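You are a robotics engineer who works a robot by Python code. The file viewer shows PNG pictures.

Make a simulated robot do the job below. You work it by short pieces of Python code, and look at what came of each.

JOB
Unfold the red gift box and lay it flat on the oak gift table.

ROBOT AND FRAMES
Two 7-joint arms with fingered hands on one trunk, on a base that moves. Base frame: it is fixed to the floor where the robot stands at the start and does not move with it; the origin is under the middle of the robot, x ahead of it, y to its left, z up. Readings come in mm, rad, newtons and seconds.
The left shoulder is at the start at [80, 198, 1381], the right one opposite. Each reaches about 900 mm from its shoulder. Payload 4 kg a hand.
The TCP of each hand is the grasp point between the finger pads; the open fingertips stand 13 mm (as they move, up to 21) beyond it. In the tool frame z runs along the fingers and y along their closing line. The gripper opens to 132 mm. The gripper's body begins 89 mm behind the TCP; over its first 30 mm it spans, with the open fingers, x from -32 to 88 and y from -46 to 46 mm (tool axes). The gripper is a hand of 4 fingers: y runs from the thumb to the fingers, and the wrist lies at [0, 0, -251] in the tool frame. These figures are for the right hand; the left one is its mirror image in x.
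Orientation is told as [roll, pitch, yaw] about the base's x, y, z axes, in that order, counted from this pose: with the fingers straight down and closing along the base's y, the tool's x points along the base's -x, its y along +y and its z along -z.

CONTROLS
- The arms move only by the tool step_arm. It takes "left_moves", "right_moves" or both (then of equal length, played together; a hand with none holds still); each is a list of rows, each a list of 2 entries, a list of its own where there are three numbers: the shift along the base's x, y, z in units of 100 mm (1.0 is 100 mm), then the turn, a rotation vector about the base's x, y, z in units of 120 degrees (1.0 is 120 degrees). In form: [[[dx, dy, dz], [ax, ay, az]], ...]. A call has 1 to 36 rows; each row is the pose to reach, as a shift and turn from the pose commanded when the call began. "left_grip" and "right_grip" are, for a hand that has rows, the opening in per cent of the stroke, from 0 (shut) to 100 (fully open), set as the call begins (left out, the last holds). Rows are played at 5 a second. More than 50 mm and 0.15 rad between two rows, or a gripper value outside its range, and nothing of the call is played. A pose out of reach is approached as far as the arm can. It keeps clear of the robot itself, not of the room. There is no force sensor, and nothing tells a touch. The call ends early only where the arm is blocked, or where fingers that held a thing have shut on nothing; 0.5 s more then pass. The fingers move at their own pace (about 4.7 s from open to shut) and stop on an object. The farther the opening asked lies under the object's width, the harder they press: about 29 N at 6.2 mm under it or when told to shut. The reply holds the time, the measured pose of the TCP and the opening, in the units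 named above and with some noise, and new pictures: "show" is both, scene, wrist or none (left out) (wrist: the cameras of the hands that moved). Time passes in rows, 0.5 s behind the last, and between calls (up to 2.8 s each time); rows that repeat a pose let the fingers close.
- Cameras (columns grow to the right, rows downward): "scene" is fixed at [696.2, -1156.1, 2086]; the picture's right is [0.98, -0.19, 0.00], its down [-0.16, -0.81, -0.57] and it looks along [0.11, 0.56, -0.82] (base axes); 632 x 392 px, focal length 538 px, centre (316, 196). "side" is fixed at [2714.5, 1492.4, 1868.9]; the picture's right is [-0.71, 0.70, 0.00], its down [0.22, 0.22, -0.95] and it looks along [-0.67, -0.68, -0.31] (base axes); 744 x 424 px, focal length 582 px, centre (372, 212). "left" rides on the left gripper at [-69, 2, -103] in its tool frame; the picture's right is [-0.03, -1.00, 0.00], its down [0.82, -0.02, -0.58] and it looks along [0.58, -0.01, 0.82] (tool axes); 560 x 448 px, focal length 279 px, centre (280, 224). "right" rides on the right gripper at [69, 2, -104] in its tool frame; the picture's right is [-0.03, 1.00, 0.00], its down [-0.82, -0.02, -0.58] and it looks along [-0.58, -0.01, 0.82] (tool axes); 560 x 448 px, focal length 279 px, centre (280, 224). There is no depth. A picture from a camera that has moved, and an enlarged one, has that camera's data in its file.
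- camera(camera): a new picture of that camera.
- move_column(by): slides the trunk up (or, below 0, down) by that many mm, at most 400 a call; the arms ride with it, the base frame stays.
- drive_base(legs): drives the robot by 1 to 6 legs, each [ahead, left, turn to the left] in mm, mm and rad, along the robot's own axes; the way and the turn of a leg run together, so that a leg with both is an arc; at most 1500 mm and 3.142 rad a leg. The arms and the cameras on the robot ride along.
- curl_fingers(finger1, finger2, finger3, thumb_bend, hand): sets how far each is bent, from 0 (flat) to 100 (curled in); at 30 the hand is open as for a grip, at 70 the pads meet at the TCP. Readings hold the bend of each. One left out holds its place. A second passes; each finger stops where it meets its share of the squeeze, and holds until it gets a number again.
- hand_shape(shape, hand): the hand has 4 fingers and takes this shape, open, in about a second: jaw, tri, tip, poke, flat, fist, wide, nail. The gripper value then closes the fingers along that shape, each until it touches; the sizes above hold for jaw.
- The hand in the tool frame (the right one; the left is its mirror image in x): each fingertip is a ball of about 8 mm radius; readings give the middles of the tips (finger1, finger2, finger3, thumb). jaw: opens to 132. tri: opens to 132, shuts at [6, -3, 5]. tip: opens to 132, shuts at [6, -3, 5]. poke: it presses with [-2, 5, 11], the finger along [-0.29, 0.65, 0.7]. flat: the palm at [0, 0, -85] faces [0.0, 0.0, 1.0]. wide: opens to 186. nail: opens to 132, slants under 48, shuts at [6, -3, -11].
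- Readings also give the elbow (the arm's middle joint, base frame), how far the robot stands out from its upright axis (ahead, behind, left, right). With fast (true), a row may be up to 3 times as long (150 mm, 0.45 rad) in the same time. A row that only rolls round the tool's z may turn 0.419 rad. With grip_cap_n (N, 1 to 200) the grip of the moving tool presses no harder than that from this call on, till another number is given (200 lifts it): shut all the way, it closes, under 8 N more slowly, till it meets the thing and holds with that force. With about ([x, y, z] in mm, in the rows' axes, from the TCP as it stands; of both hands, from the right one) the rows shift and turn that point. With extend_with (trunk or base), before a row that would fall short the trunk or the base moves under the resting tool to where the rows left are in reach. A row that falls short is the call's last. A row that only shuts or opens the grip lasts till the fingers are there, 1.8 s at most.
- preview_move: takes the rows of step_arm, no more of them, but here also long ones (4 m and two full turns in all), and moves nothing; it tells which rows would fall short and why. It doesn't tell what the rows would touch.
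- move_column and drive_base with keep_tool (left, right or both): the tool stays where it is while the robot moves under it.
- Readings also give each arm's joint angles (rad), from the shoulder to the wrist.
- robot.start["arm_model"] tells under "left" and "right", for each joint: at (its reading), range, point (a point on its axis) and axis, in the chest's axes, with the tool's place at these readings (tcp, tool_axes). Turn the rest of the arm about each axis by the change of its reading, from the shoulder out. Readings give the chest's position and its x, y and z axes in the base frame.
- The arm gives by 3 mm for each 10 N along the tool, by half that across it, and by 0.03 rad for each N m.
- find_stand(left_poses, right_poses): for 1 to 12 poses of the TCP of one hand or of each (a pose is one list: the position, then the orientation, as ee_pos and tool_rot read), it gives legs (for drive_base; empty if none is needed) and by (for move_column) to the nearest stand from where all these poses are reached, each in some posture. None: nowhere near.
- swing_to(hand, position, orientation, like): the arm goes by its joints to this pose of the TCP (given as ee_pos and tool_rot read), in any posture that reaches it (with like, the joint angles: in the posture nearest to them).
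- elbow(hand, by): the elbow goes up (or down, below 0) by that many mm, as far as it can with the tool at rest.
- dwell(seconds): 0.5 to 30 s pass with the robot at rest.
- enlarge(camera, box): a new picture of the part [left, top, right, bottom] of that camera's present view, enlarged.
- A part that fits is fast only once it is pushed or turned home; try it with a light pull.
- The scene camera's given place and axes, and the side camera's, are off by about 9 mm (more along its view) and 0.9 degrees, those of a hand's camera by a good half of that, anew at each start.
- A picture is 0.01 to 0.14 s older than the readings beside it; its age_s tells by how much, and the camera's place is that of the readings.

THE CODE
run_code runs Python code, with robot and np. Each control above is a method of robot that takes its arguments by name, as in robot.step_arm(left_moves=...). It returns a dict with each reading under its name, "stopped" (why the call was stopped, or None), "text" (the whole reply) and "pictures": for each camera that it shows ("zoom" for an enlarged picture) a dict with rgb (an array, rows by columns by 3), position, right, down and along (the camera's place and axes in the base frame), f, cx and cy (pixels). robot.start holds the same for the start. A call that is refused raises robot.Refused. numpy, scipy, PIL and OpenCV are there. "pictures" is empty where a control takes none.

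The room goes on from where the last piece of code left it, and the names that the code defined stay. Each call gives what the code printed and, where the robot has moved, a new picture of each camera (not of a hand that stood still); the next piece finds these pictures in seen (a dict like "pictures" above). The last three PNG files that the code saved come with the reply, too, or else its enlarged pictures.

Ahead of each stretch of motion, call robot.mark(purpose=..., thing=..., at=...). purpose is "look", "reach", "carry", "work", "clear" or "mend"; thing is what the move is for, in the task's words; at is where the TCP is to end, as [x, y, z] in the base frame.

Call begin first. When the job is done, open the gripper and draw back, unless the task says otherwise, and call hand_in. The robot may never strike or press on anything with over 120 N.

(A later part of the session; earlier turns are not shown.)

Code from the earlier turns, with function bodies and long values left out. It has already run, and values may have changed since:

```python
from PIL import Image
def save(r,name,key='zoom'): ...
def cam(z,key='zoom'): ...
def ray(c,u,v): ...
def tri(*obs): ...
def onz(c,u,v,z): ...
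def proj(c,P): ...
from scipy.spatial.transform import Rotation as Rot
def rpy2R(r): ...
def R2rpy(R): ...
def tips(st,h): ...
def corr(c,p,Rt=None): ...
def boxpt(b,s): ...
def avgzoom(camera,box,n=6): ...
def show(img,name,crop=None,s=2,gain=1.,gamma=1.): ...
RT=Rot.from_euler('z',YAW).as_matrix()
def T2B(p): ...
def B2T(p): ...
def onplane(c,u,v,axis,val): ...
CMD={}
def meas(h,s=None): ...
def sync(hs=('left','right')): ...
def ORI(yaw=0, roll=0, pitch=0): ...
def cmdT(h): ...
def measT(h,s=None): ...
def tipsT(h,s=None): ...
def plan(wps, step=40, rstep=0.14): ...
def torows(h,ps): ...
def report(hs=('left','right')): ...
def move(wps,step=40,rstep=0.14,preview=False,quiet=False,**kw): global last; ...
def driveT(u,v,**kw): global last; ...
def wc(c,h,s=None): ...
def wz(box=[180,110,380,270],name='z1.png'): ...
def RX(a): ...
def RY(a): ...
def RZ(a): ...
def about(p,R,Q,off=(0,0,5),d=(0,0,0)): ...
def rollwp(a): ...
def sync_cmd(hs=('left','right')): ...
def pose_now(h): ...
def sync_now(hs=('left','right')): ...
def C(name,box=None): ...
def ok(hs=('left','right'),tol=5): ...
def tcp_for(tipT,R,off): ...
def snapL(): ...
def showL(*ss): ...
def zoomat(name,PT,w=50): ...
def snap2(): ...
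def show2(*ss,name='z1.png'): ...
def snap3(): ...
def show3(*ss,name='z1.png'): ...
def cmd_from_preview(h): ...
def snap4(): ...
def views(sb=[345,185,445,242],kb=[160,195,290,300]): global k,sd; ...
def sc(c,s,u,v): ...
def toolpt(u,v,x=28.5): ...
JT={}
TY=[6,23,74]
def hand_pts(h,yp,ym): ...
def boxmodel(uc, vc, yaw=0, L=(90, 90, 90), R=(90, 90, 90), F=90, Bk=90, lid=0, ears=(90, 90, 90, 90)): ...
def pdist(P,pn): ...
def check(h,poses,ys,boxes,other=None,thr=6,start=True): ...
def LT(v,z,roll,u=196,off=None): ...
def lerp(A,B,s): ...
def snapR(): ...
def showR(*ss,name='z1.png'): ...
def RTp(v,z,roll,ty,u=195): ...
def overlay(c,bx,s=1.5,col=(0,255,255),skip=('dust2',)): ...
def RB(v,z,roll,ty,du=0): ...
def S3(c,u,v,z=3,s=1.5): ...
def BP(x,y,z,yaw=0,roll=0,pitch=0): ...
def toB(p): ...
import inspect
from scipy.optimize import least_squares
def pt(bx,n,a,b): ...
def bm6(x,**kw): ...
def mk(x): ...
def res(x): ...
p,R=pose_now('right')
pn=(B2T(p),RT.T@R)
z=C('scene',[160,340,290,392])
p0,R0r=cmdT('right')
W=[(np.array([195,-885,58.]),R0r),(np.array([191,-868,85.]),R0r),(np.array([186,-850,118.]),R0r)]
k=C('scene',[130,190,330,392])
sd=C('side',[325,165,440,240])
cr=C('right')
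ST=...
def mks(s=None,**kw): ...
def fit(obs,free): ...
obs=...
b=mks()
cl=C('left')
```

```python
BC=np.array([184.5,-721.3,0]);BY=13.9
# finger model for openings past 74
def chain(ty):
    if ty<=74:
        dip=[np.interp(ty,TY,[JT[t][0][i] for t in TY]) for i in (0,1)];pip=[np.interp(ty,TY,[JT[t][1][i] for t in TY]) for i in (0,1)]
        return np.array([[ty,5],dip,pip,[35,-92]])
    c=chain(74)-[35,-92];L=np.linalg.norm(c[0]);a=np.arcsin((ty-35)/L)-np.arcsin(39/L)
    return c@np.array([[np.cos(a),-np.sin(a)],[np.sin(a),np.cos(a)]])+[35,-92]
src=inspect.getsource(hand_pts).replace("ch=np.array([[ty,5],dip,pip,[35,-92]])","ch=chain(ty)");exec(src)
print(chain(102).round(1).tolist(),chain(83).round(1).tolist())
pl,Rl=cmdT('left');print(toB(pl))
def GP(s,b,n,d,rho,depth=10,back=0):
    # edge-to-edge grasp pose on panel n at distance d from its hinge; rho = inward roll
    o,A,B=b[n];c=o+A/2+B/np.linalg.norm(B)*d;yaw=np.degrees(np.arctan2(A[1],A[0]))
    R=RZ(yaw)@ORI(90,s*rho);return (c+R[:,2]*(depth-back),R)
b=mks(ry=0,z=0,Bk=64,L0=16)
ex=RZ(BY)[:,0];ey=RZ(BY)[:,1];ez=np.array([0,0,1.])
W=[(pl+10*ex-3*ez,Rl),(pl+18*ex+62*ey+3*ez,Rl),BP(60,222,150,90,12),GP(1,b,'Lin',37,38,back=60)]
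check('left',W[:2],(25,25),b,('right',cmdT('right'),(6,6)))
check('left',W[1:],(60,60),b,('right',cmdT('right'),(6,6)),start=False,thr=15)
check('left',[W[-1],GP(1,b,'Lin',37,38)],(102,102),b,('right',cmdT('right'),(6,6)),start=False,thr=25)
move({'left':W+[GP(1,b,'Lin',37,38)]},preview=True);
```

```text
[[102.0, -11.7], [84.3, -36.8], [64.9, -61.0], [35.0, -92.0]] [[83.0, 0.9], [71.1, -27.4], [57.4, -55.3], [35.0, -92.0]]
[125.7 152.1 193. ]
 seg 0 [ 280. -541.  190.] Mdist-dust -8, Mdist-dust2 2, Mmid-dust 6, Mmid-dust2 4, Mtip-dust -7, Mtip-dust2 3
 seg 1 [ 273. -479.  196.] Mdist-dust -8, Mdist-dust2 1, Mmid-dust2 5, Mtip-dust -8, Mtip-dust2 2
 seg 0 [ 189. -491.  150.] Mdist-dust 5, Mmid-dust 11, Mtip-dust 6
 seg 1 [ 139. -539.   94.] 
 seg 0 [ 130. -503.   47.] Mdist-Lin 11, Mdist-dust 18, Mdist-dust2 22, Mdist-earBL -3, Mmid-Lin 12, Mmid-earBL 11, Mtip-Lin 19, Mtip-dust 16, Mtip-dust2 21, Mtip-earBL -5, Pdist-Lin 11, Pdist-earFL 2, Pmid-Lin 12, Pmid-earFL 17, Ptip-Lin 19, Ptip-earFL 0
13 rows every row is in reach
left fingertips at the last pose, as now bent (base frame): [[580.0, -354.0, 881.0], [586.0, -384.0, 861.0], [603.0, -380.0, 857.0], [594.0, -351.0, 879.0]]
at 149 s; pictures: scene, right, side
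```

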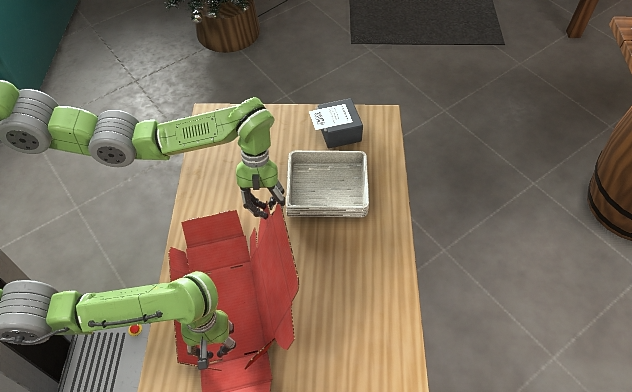

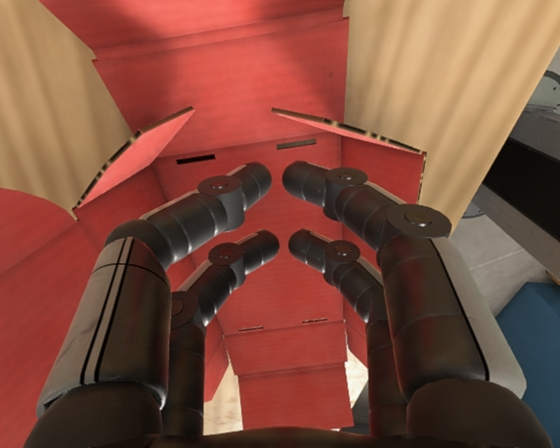

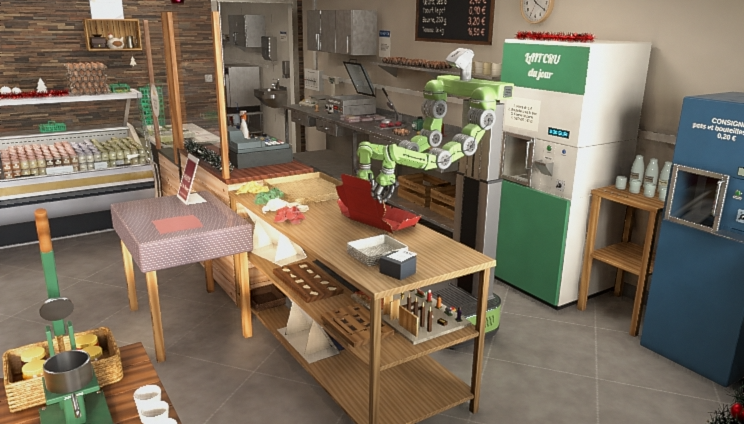

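```python
G=GP(1,b,'Lin',40,38)
W=[(pl+14*ex,Rl),(pl+22*ex+20*ey+22*ez,Rl),BP(95,222,205,90,-5),BP(15,235,150,90,22),(G[0]+58*ez,G[1])]
check('left',W[1:],(55,55),b,('right',cmdT('right'),(6,6)),start=False,thr=10)
check('left',[W[-1],G],(102,102),b,('right',cmdT('right'),(6,6)),start=False,thr=12)
robot.mark(purpose='reach',thing='red gift box',at=T2B(W[-1][0]).tolist())
move({'left':W},step=[4,11,30,35,30],rstep=0.12,left_grip=100);ok(('left',))
last=robot.hand_shape(shape='wide',hand='left');report(('left',))
k=C('scene',[130,190,330,392]);show(k['rgb'],'z1.png',s=2)
sd=C('side',[325,165,440,240]);show(sd['rgb'],'z2.png',s=1.7)
cl=C('left');Image.fromarray(overlay(cl,b,2)).save('z3.png')
```

```text
seg 0 [ 223. -483.  205.] 
 seg 1 [ 143. -490.  150.] 
 seg 2 [ 130. -501.  107.] 
 seg 0 [ 130. -501.   49.] Mdist-Lin 11, Mdist-earBL 2, Mmid-Lin 12, Mtip-earBL 4, Pdist-Lin 11, Pdist-earFL 5, Pmid-Lin 12, Ptip-earFL 5
17 rows, t 152.8
left T [ 132.8 -503.5  107.2] err [ 2.8 -2.4 -0.2] roterr deg [-0.2 -0.1 -0.2] open 131.4 bend [30.0, 30.0, 30.0, 30.0] q [-0.342, 0.244, 0.649, 0.752, 1.485, 2.601, -0.627]
   tips [[57.0, -504.2, 114.3], [64.5, -531.7, 91.4], [207.3, -496.5, 92.4], [200.1, -467.9, 115.1]]
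left T [ 133.  -503.5  107.2] err [ 3.  -2.3 -0.2] roterr deg [-0.3 -0.1 -0.2] open 186.0 bend [2.0, 3.0, 2.0, 0.0] q [-0.34, 0.244, 0.649, 0.754, 1.487, 2.601, -0.627]
   tips [[31.5, -521.0, 128.1], [40.5, -548.3, 105.6], [237.5, -500.4, 106.4], [229.6, -473.3, 129.7]]
at 154 s; pictures: scene, left, side, z1.png, z2.png, z3.png
```

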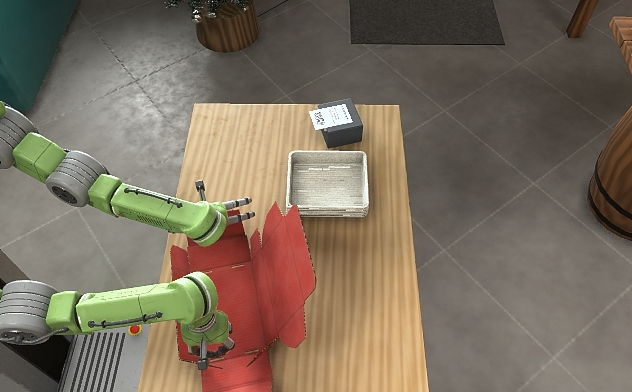

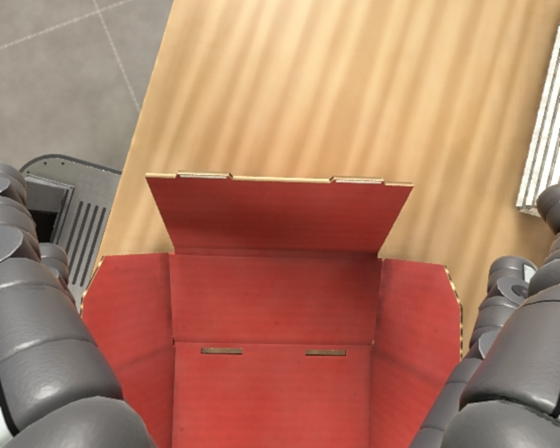

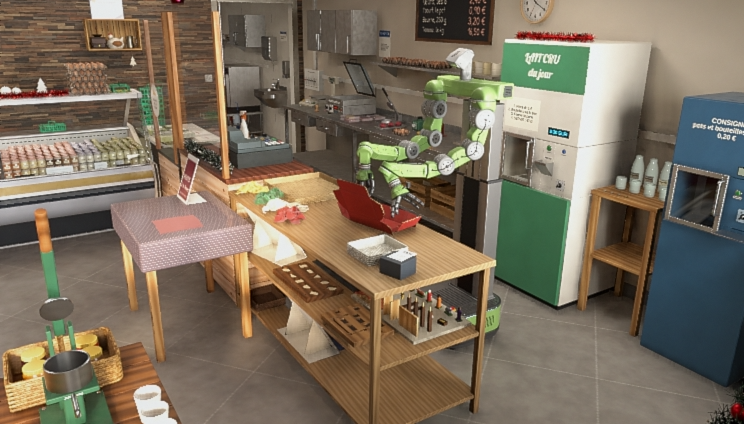

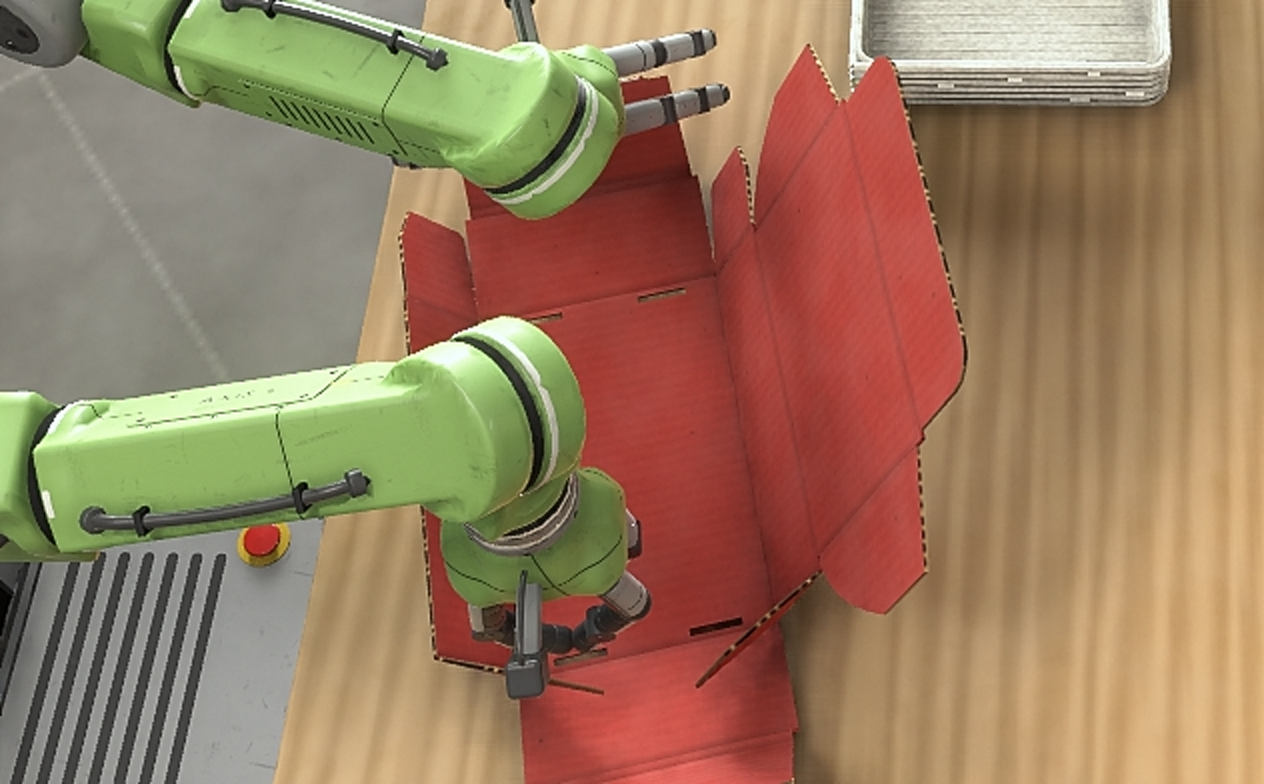

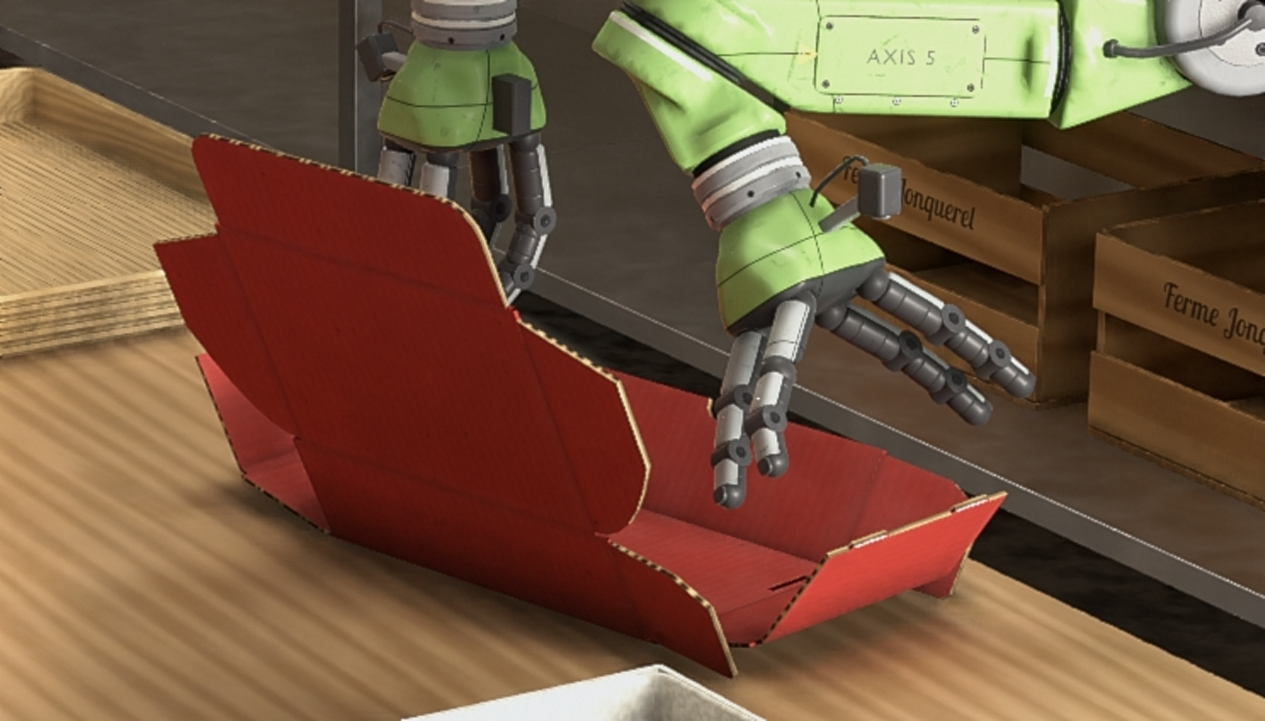

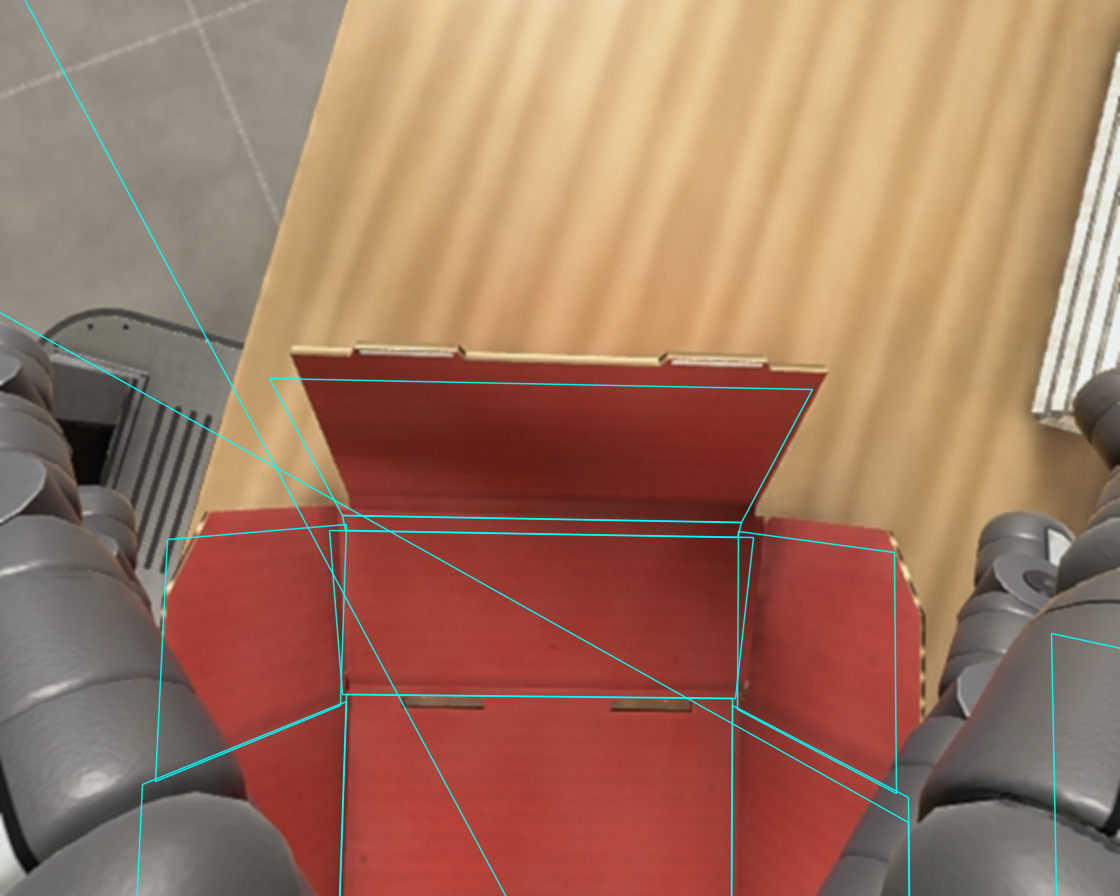

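```python
obs=[(k,2,'base',1,1,715,276),(k,2,'base',1,0,779,622),(k,2,'Lout',0,1,466,223),(k,2,'Lout',1,1,698,176),(k,2,'Lin',1,1,667,76),(k,2,'F',0,1,436,658),(k,2,'B',1,1,753,225),(k,2,'B',0,1,820,573),(k,2,'Rout',1,1,798,730),
(sd,1.7,'Lin',0,1,1005,494),(sd,1.7,'Lin',1,1,828,554),(sd,1.7,'F',1,1,886,452),(sd,1.7,'B',1,1,610,540),(sd,1.7,'base',1,0,330,532),(sd,1.7,'Rin',1,1,196,358),(sd,1.7,'Lout',1,1,755,646),
(cl,2,'Lin',0,1,291,349),(cl,2,'Lin',1,1,826,369),(cl,2,'Lout',0,1,338,506),(cl,2,'Lout',1,1,764,517),(cl,2,'base',0,1,348,683),(cl,2,'base',1,1,745,688)]
fit(obs,['u','v','yaw','z','rx','ry','L0','L2','F','Bk'])
b=mks();Image.fromarray(overlay(cl,b,2,skip=('dust2','dust','lid','Rin','Rout','Rstrip'))).save('z3.png')
print(tri(sc(cl,2,291,349),sc(sd,1.7,1005,494)),tri(sc(cl,2,826,369),sc(sd,1.7,828,554),sc(k,2,667,76)))
print(B2T(tri(sc(cl,2,291,349),sc(sd,1.7,1005,494))[0]),B2T(tri(sc(cl,2,826,369),sc(sd,1.7,828,554),sc(k,2,667,76))[0]),pt(b,'Lin',0,1),pt(b,'Lin',1,1))
```

```text
{'u': 185.9, 'v': -715.9, 'yaw': 13.6, 'z': 0.4, 'rx': 0.2, 'ry': -0.0, 'L0': 11.9, 'L2': 20.6, 'F': 56.9, 'Bk': 63.4} max 4.4 at ('Lout', 1, 1, 755, 646) std 1.5
(array([ 501.8, -347.5,  900.1]), [1.0, 1.0]) (array([ 649.1, -345.2,  901.8]), [1.8, 1.0, 1.3])
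[  57.5 -498.6   76.5] [ 201.  -465.2   78.2] [  57.4 -499.3   76.8] [ 201.2 -464.5   76.8]
at 154 s; pictures: z3.png
```

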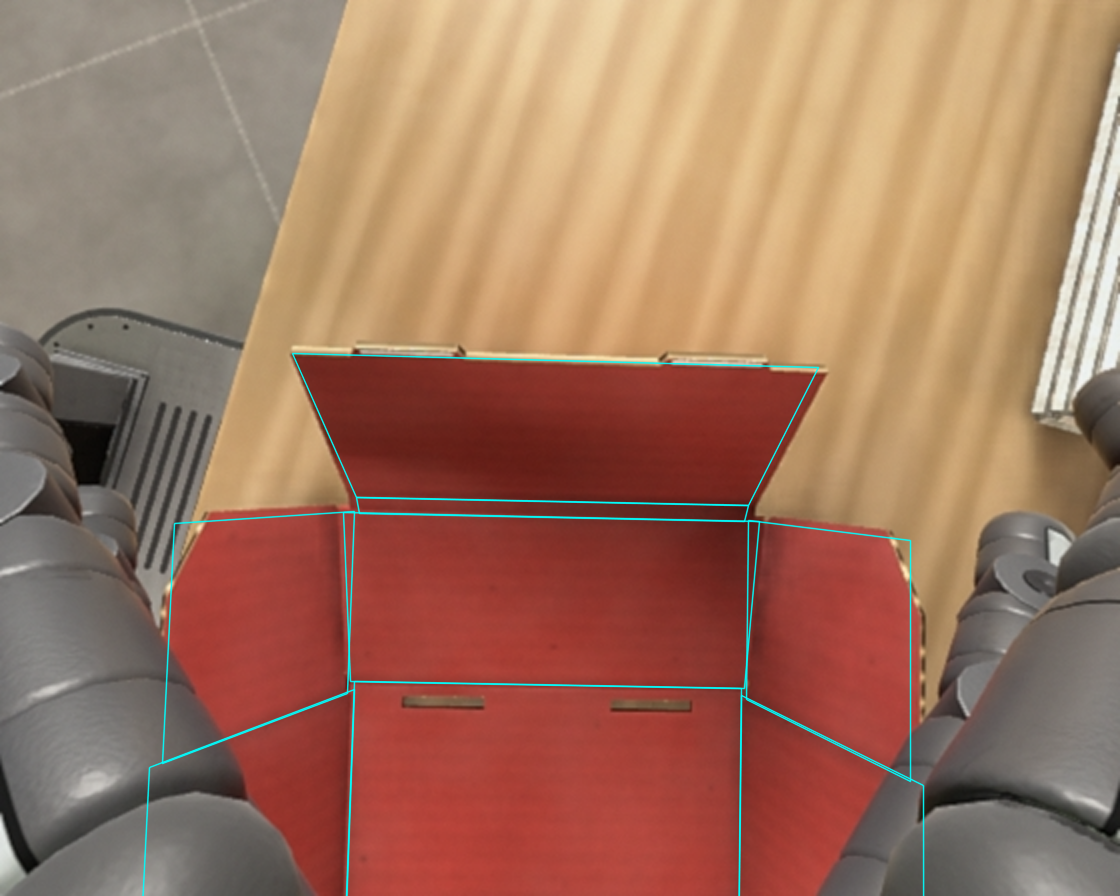

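```python
BC=np.array([ST['u'],ST['v'],0]);BY=ST['yaw']
G=GP(1,b,'Lin',40,38,depth=13);OFF={'left':np.array([2.,-1.5,0]),'right':np.array([0,1.5,0])}
check('left',[G],(102,102),b,('right',cmdT('right'),(6,6)),thr=10)
G=(G[0]-OFF['left'],G[1])
robot.mark(purpose='reach',thing='red gift box',at=T2B(G[0]).tolist())
move({'left':[G]},step=17);ok(('left',))
move({'left':[G]},left_grip=55,grip_cap_n=15)
cl=C('left');show(cl['rgb'],'z3.png',s=2)
sd=C('side',[360,190,440,240]);show(sd['rgb'],'z2.png',s=1.5)
```

```text
seg 0 [ 132. -492.   43.] Mdist-Lin 10, Mdist-earBL 4, Mmid-Lin 10, Mmid-earBL 9, Mtip-earBL 7, Pdist-Lin 10, Pdist-earFL 7, Pmid-Lin 10, Ptip-earFL 8
4 rows, t 154.9
left T [ 130.8 -492.5   43.3] err [ 1.1 -2.2  0.6] roterr deg [-0.2 -0.1  0.2] open 186.0 bend [2.0, 3.0, 2.0, 0.0] q [-0.323, 0.344, 0.367, 0.791, 1.703, 2.34, -0.365]
   tips [[30.7, -510.1, 64.6], [36.5, -537.4, 42.7], [234.8, -489.1, 42.4], [227.3, -462.2, 65.8]]
1 rows, t 157.1
left T [ 132.2 -490.6   42.6] err [ 2.5 -0.4 -0.1] roterr deg [-0.3  0.   0.2] open 150.3 bend [25.0, 25.0, 23.0, 16.0] q [-0.318, 0.339, 0.372, 0.794, 1.705, 2.342, -0.37]
   tips [[50.7, -496.0, 52.9], [57.0, -523.6, 30.7], [215.4, -484.5, 30.4], [205.6, -456.4, 54.5]]
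at 157 s; pictures: scene, left, side, z3.png, z2.png
```

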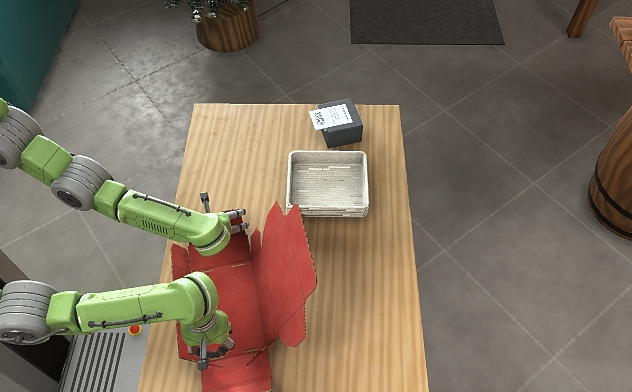

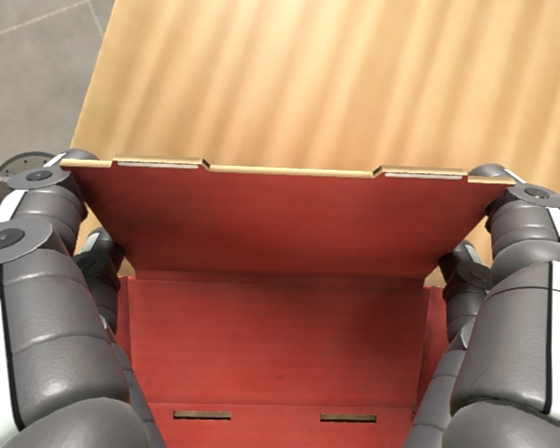

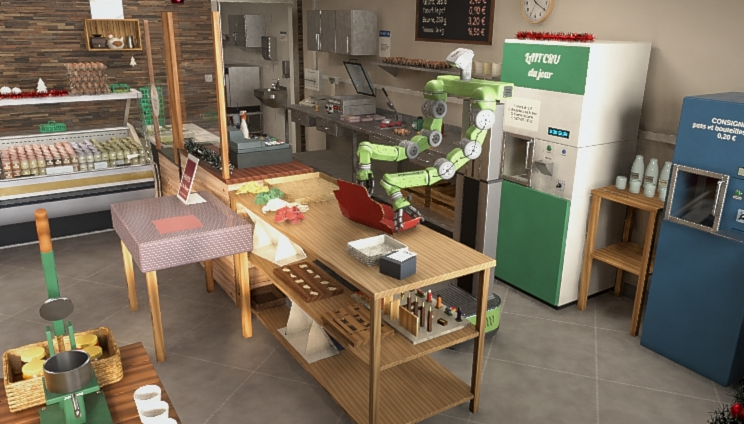

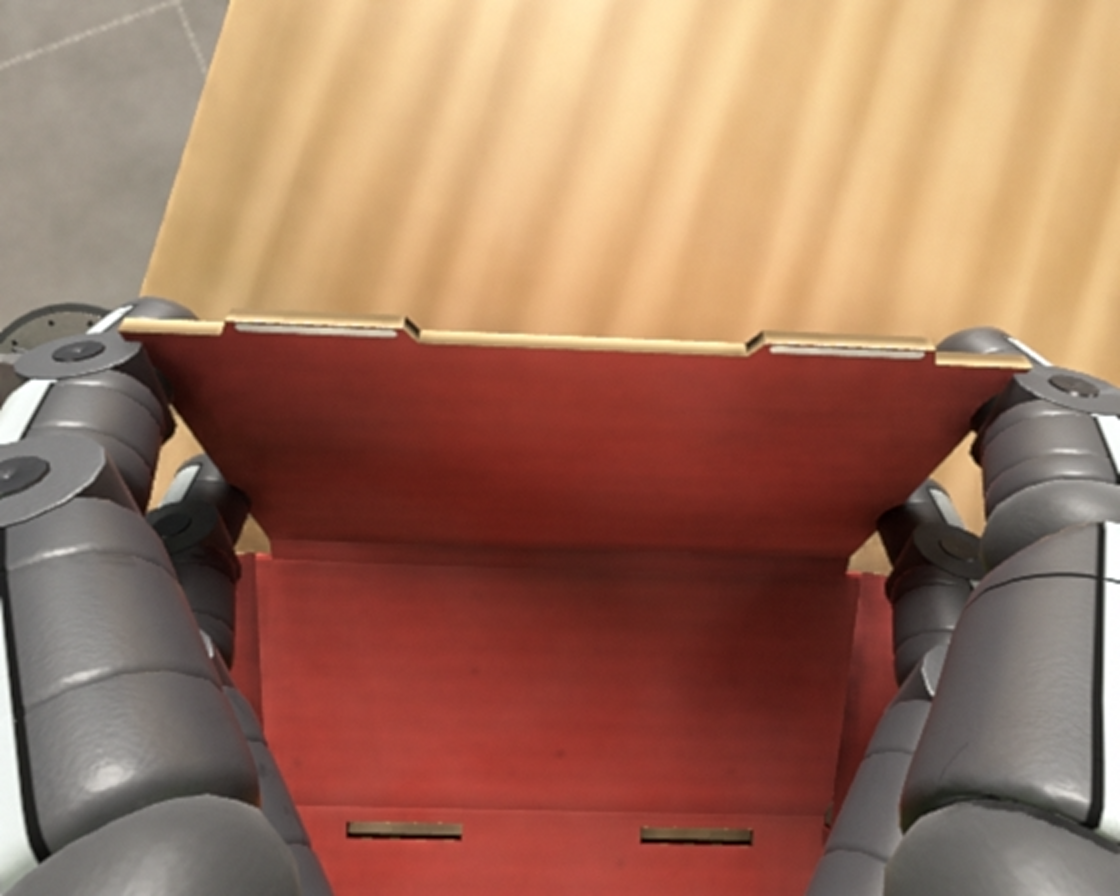

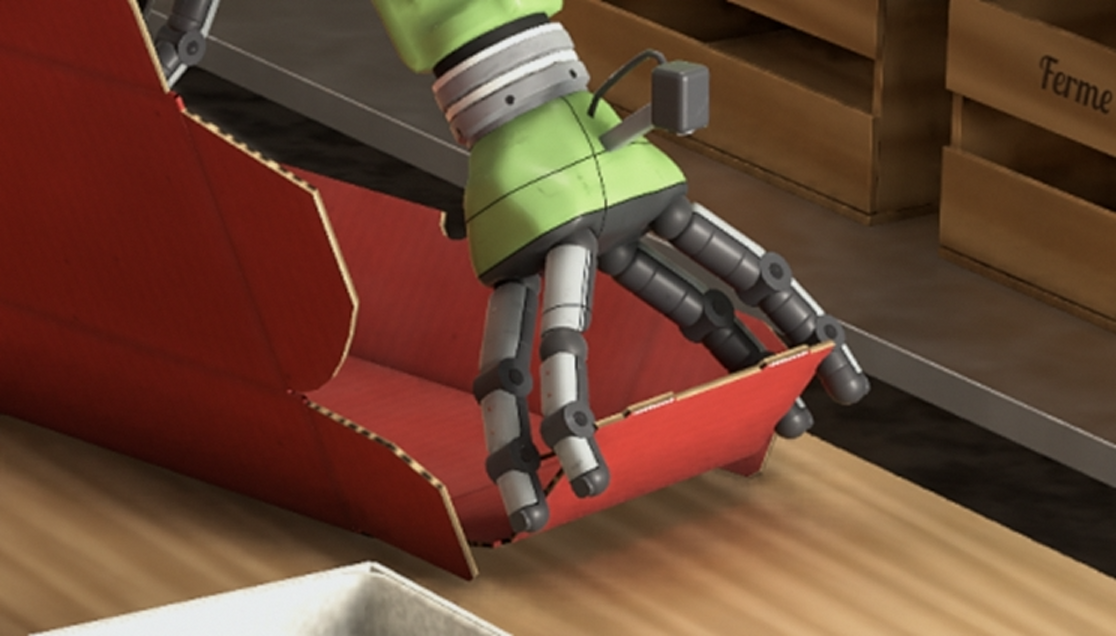

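```python
def frame(b,n):
    o,A,B=b[n];e1=A/np.linalg.norm(A);e2=B/np.linalg.norm(B);return o+A/2,np.stack([e1,e2,np.cross(e1,e2)],1)
def rel(pose,b,n):
    c,F=frame(b,n);return F.T@(pose[0]-c),F.T@pose[1]
def att(r,b,n):
    c,F=frame(b,n);return c+F@r[0],F@r[1]
rL=rel(cmdT('left'),b,'Lin')
S0=dict(ST);S1=dict(ST,u=190,v=-690,yaw=0,z=0,rx=0,ry=0,L0=10,L1=10,L2=10)
mix=lambda A,B,s:{q:A[q]*(1-s)+B[q]*s for q in A}
ss=[0.1,0.25,0.42,0.6,0.77,0.92,1]
WL=[att(rL,mks(mix(S0,S1,s)),'Lin') for s in ss]
BC=np.array([190,-690,0.]);BY=0
WR=[lerp(cmdT('right'),BP(0,-103,112,90),s) for s in ss]
check('left',WL,(82,82),[mks(mix(S0,S1,s)) for s in ss],thr=8,other=('right',WR[3],(57,57)))
check('right',WR,(57,57),[mks(mix(S0,S1,s)) for s in ss],thr=12)
r=move({'left':WL,'right':WR},preview=True)
assert r['text'].startswith('every row')
robot.mark(purpose='carry',thing='red gift box',at=T2B(WL[-1][0]).tolist())
move({'left':WL,'right':WR},right_grip=75);ok()
b=mks(S1)
k=C('scene',[130,190,330,392]);Image.fromarray(overlay(k,b,2)).save('z1.png')
sd=C('side',[325,165,440,240]);show(sd['rgb'],'z2.png',s=1.7)
cr=C('right');Image.fromarray(overlay(cr,b,2,skip=('dust2','dust','lid'))).save('z3.png')
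```

```text
seg 0 [ 135. -485.   41.] Mdist-Lin -8, Mmid-Lin -4, Mtip-Lin 3, Pdist-Lin -7, Pmid-Lin -4, Ptip-Lin 5
 seg 1 [ 144. -479.   38.] Mdist-Lin -8, Mmid-Lin -4, Mtip-Lin 3, Pdist-Lin -7, Pmid-Lin -4, Ptip-Lin 5
 seg 2 [ 154. -471.   35.] Mdist-Lin -8, Mmid-Lin -4, Mtip-Lin 3, Pdist-Lin -7, Pmid-Lin -4, Ptip-Lin 5
 seg 3 [ 164. -464.   31.] Mdist-Lin -8, Mmid-Lin -4, Mtip-Lin 3, Pdist-Lin -7, Pmid-Lin -4, Ptip-Lin 5
 seg 4 [ 174. -458.   28.] Mdist-Lin -8, Mmid-Lin -4, Mtip-Lin 3, Pdist-Lin -7, Pmid-Lin -4, Ptip-Lin 5
 seg 5 [ 184. -453.   25.] Mdist-Lin -8, Mmid-Lin -4, Mtip-Lin 3, Pdist-Lin -7, Pmid-Lin -4, Ptip-Lin 5
 seg 6 [ 188. -451.   23.] Mdist-Lin -8, Mmid-Lin -4, Mtip-Lin 3, Pdist-Lin -7, Pmid-Lin -4, Ptip-Lin 5
 seg 0 [ 186. -844.  117.] 
 seg 1 [ 187. -836.  116.] 
 seg 2 [ 188. -826.  115.] 
 seg 3 [ 188. -816.  114.] 
 seg 4 [ 189. -806.  113.] 
 seg 5 [ 190. -798.  112.] 
 seg 6 [ 190. -793.  112.] 
7 rows every row is in reach
left fingertips at the last pose, as now bent (base frame): [[568.0, -296.0, 851.0], [561.0, -330.0, 841.0], [719.0, -365.0, 843.0], [724.0, -329.0, 852.0]]
right fingertips at the last pose, as now bent (base frame): [[560.0, -679.0, 932.0], [565.0, -644.0, 932.0], [577.0, -646.0, 932.0], [573.0, -683.0, 932.0]]
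7 rows, t 159.5
left T [ 190.8 -452.1   21.9] err [ 2.4 -1.5 -1.2] roterr deg [-0.2 -0.   0.1] open 150.1 bend [25.0, 25.0, 23.0, 16.0] q [-0.068, 0.337, 0.335, 0.93, 2.227, 1.977, -0.588]
   tips [[110.3, -435.2, 25.8], [109.9, -469.9, 16.2], [273.1, -469.3, 16.1], [270.1, -432.7, 27.0]]
right T [ 189.7 -792.8  113.1] err [-0.3  0.2  1.1] roterr deg [-0.3  0.1 -0. ] open 99.9 bend [40.0, 40.0, 40.0, 39.0] q [-0.178, 0.188, 0.833, 0.756, 2.346, 2.222, -0.614]
   tips [[132.4, -810.5, 107.8], [132.0, -775.3, 107.8], [247.5, -774.4, 107.9], [248.1, -812.2, 108.1]]
at 160 s; pictures: scene, right, left, side, z1.png, z2.png, z3.png
```

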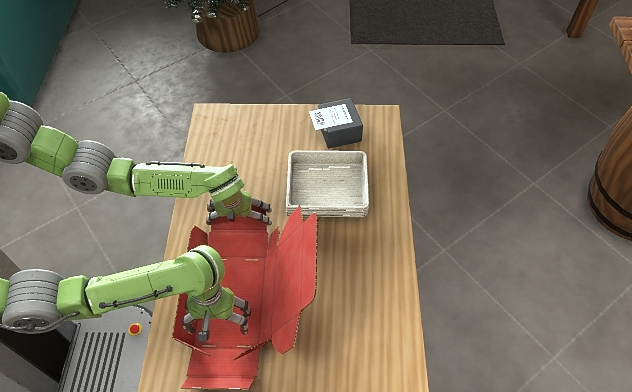

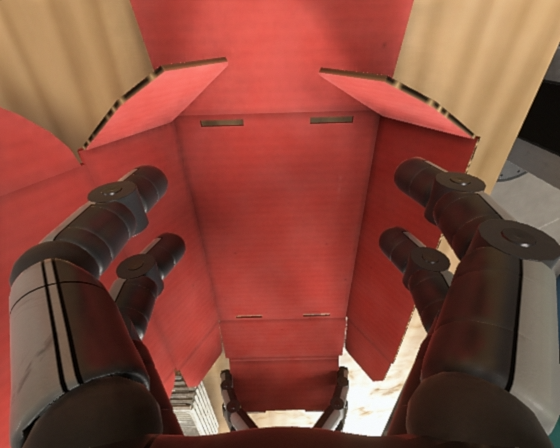

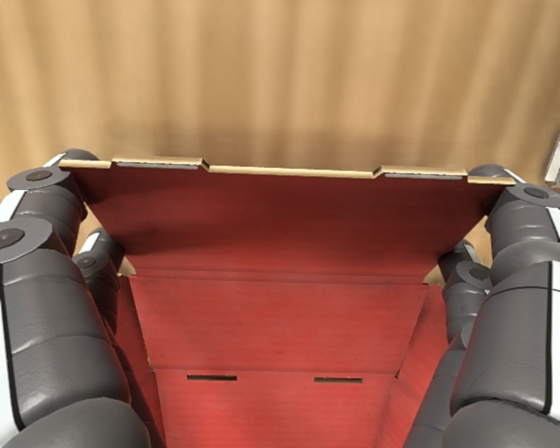

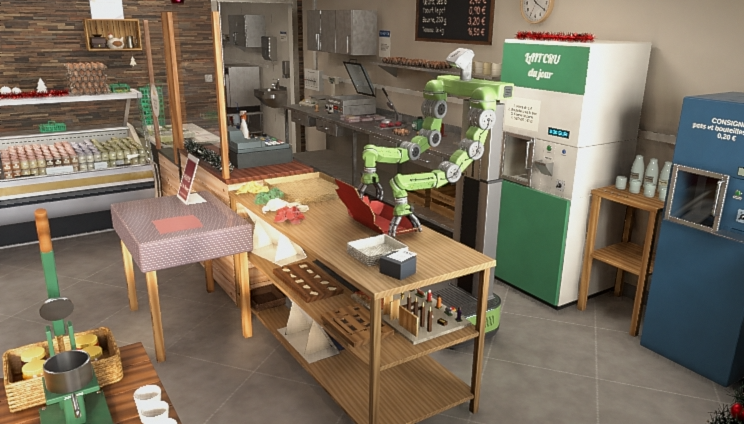

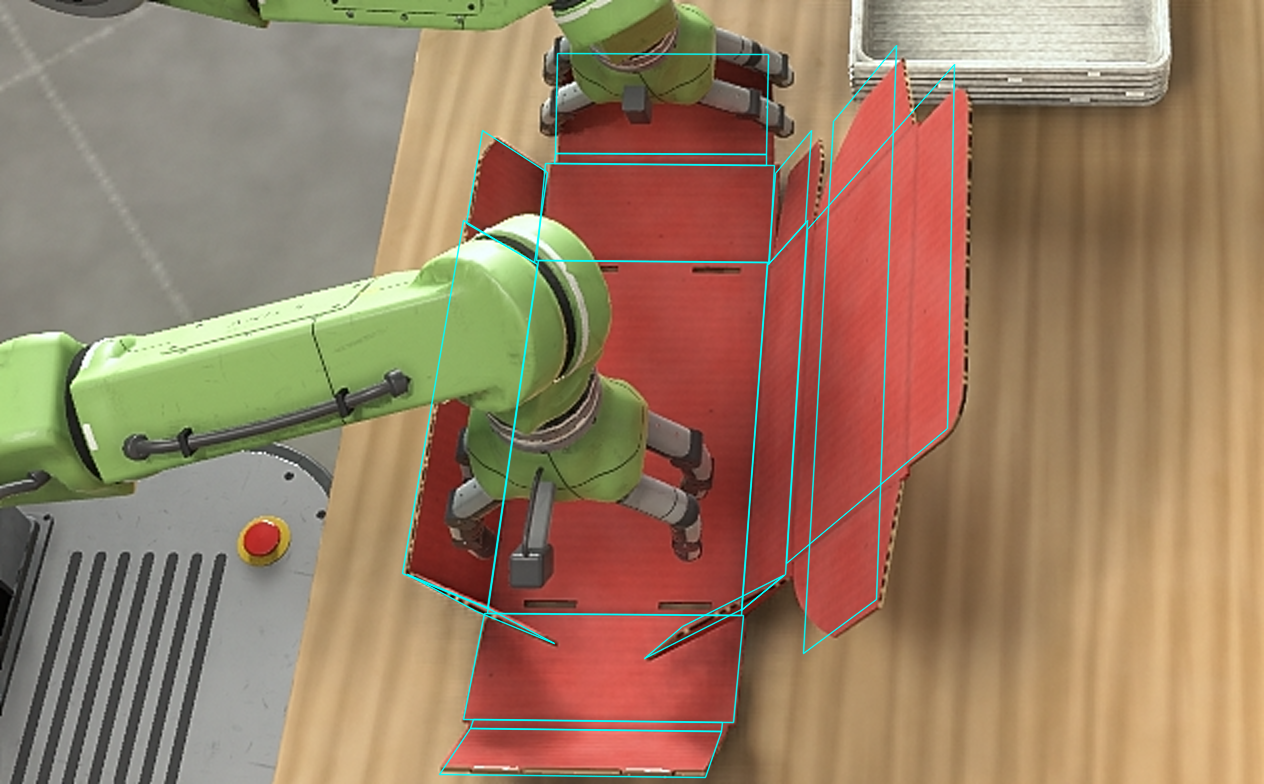

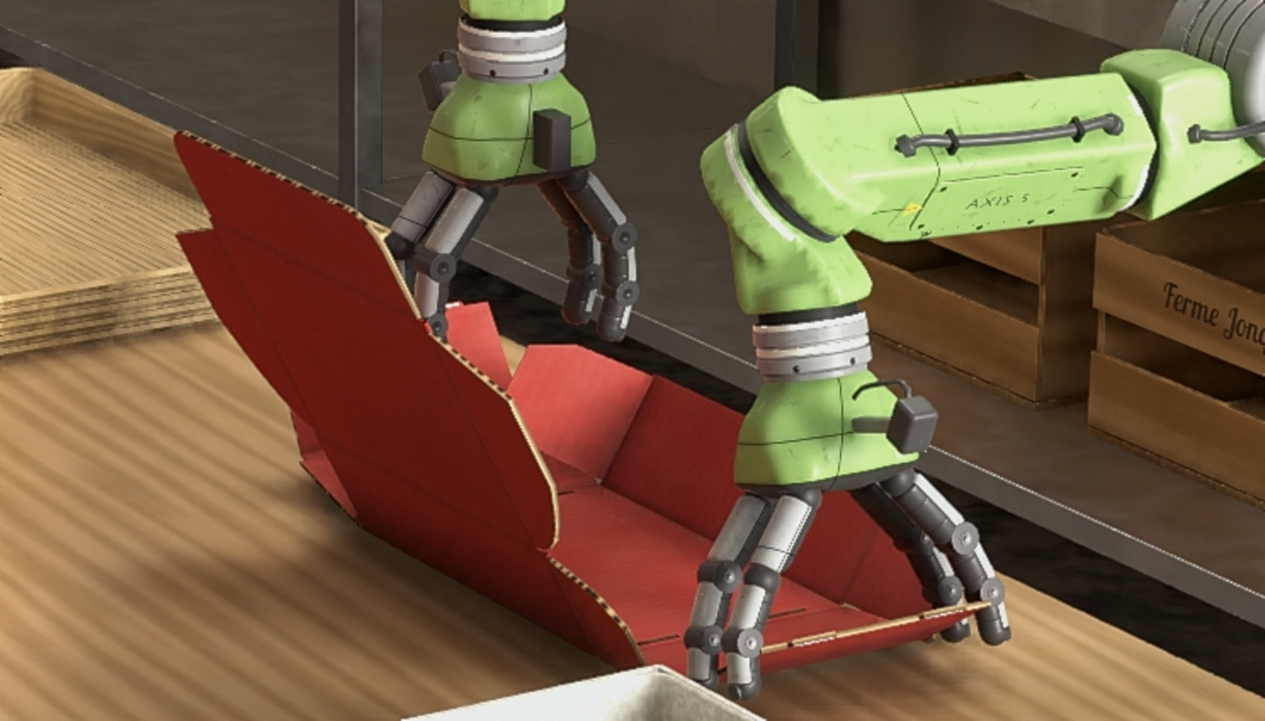

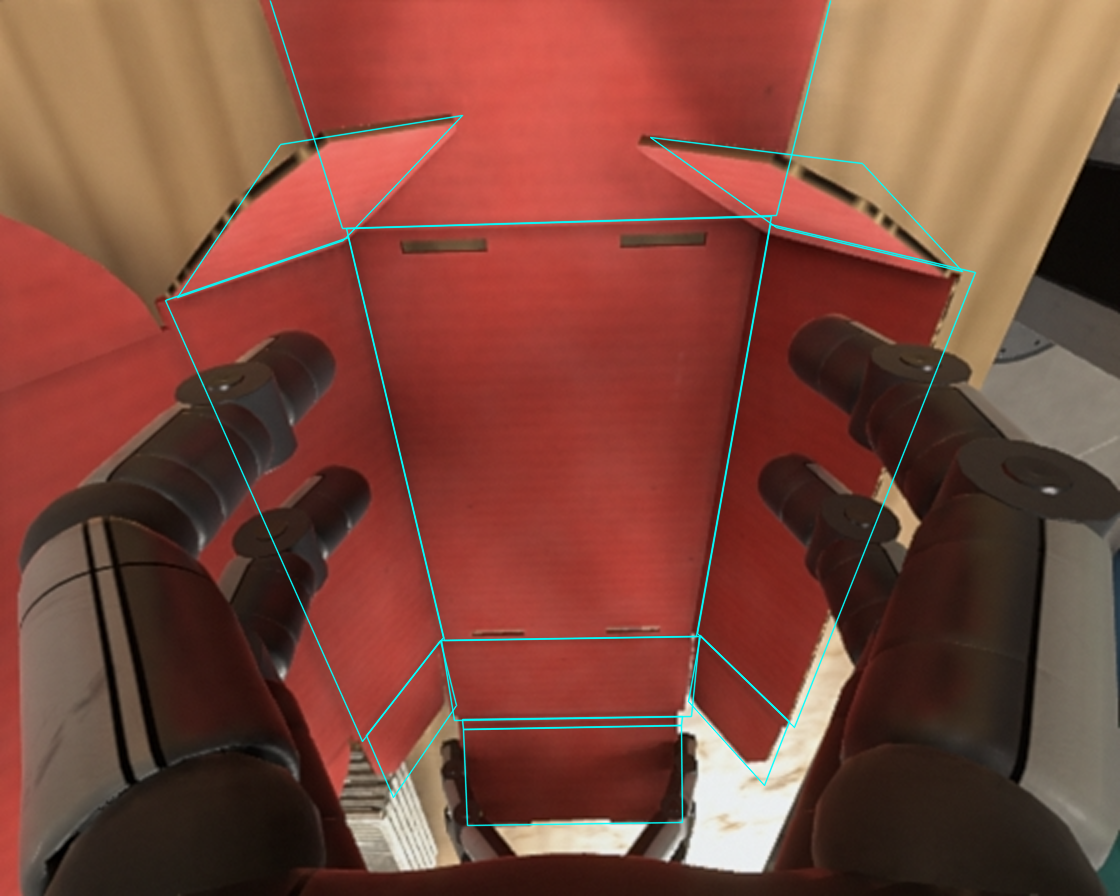

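```python
ST.update(S1);ST.update(u=192,lid=-3,Bk=61,F=58);BC=np.array([192,-690,0.]);b=mks()
W=[BP(0,-105,75,90),BP(0,-112,50,90),BP(0,-150,46,90),BP(0,-186,46,90)]
check('right',W,(58,58),b,thr=6)
robot.mark(purpose='work',thing='red gift box',at=T2B(W[-1][0]).tolist())
move({'right':W},step=[25,20,13,13]);ok()
k=C('scene',[160,320,290,392]);show(k['rgb'],'z1.png',s=1.7)
cr=C('right');show(cr['rgb'],'z3.png',s=2)
```

```text
seg 0 [ 192. -795.   75.] 
 seg 1 [ 192. -802.   50.] Mdist-earBR 5, Mtip-earBR 4, Pdist-earFR 2, Ptip-earFR 0
 seg 2 [ 192. -840.   46.] Mdist-earBR -9, Mmid-earBR -11, Mprox-earBR -0, Mtip-earBR -9, Pdist-earFR -9, Pmid-earFR -11, Pprox-earFR -1, Ptip-earFR -8
 seg 3 [ 192. -876.   46.] Mdist-Rin 2, Mdist-earBR -9, Mmid-earBR -11, Mprox-earBR -1, Mtip-Rin -1, Mtip-earBR -9, Pdist-Rin 2, Pdist-earFR -9, Pmid-earFR -11, Pprox-earFR -2, Ptip-Rin -1, Ptip-earFR -9
10 rows, t 161.9
right T [ 189.9 -874.9   46.7] err [-2.1  1.1  0.7] roterr deg [-0.2  0.1 -0. ] open 99.6 bend [40.0, 40.0, 40.0, 39.0] q [-0.012, 0.206, 0.668, 0.757, 2.477, 1.998, -0.651]
   tips [[133.1, -893.6, 41.6], [133.2, -857.2, 41.3], [247.8, -856.5, 41.5], [247.7, -894.8, 41.2]]
at 162 s; pictures: scene, right, side, z1.png, z3.png
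```

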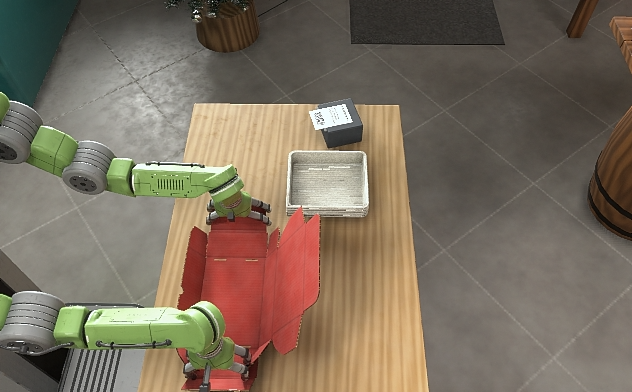

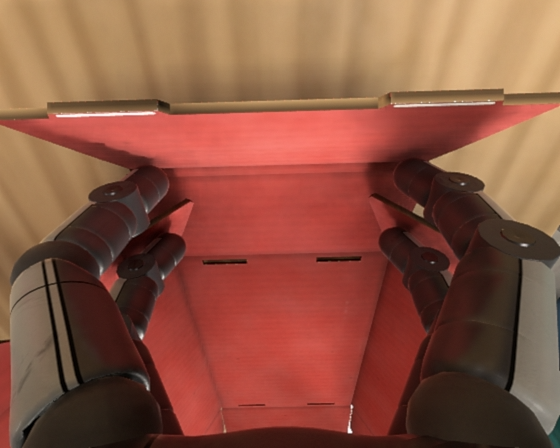

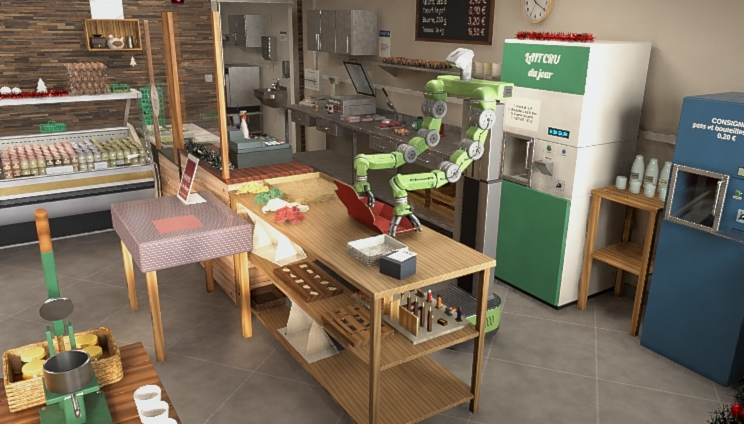

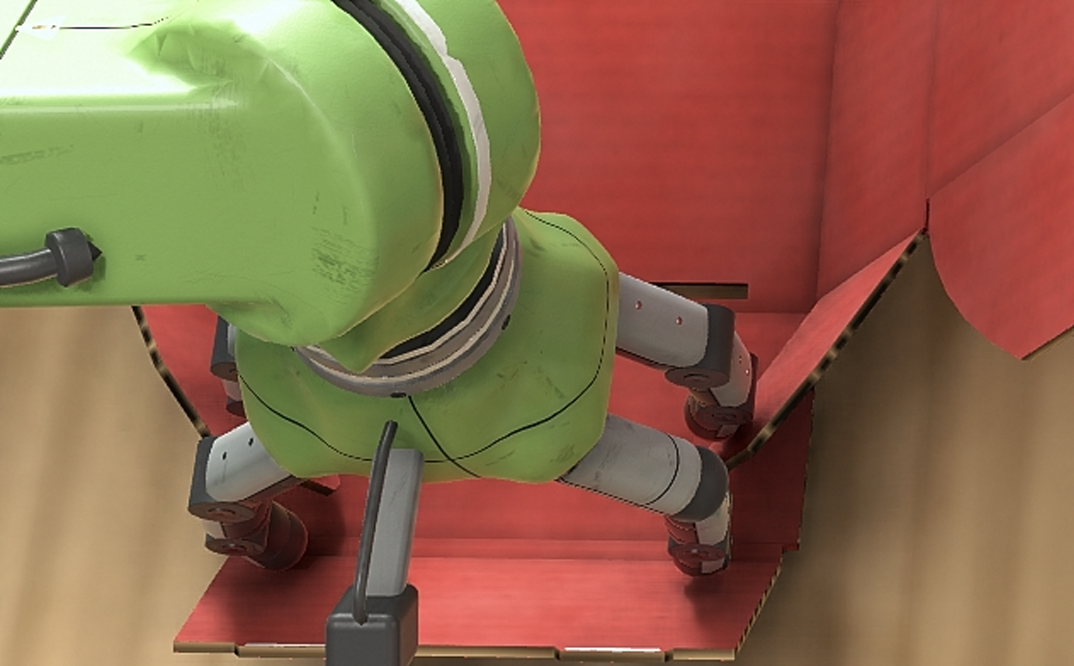

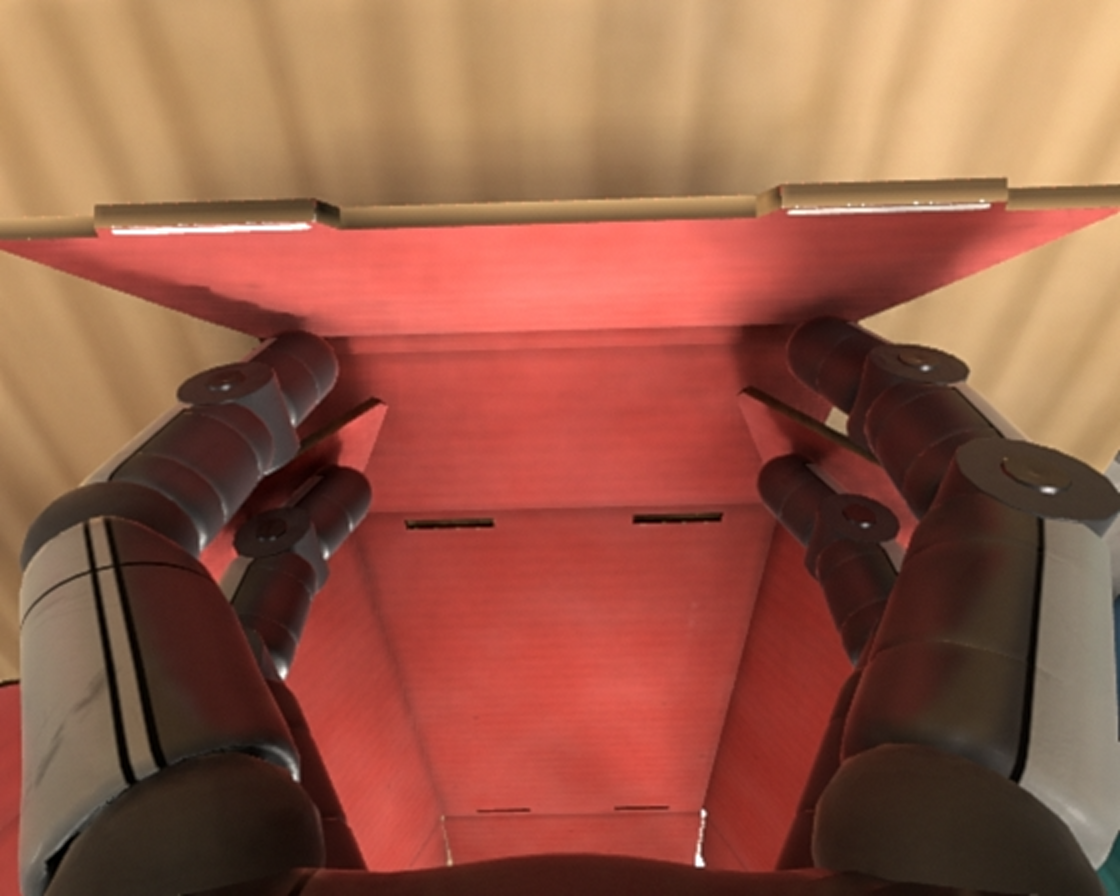

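```python
robot.mark(purpose='work',thing='red gift box',at=T2B(BP(0,-186,10,90)[0]).tolist())
move({'right':[BP(1,-188,34,90)]},step=4,right_grip=100);ok()
last=robot.hand_shape(shape='wide',hand='right');report(('right',))
k=C('scene',[160,320,290,392]);show(k['rgb'],'z1.png',s=1.7)
cr=C('right');show(cr['rgb'],'z3.png',s=2)
```

```text
4 rows, t 163.2
right T [ 193.2 -878.2   34. ] err [ 0.2 -0.2 -0. ] roterr deg [-0.3  0.1 -0.2] open 132.0 bend [30.0, 27.0, 27.0, 30.0] q [-0.007, 0.234, 0.627, 0.74, 2.499, 1.953, -0.63]
   tips [[119.5, -896.4, 29.3], [116.6, -860.1, 29.5], [269.9, -860.8, 30.1], [267.7, -897.6, 29.8]]
right T [ 193.3 -878.2   34. ] err [ 0.3 -0.2 -0. ] roterr deg [-0.3  0.1 -0. ] open 185.7 bend [2.0, 4.0, 3.0, 0.0] q [-0.009, 0.234, 0.627, 0.742, 2.499, 1.953, -0.63]
   tips [[91.1, -896.2, 47.0], [92.7, -859.4, 44.6], [294.2, -860.2, 46.4], [294.1, -897.2, 48.2]]
at 164 s; pictures: scene, right, side, z1.png, z3.png
```

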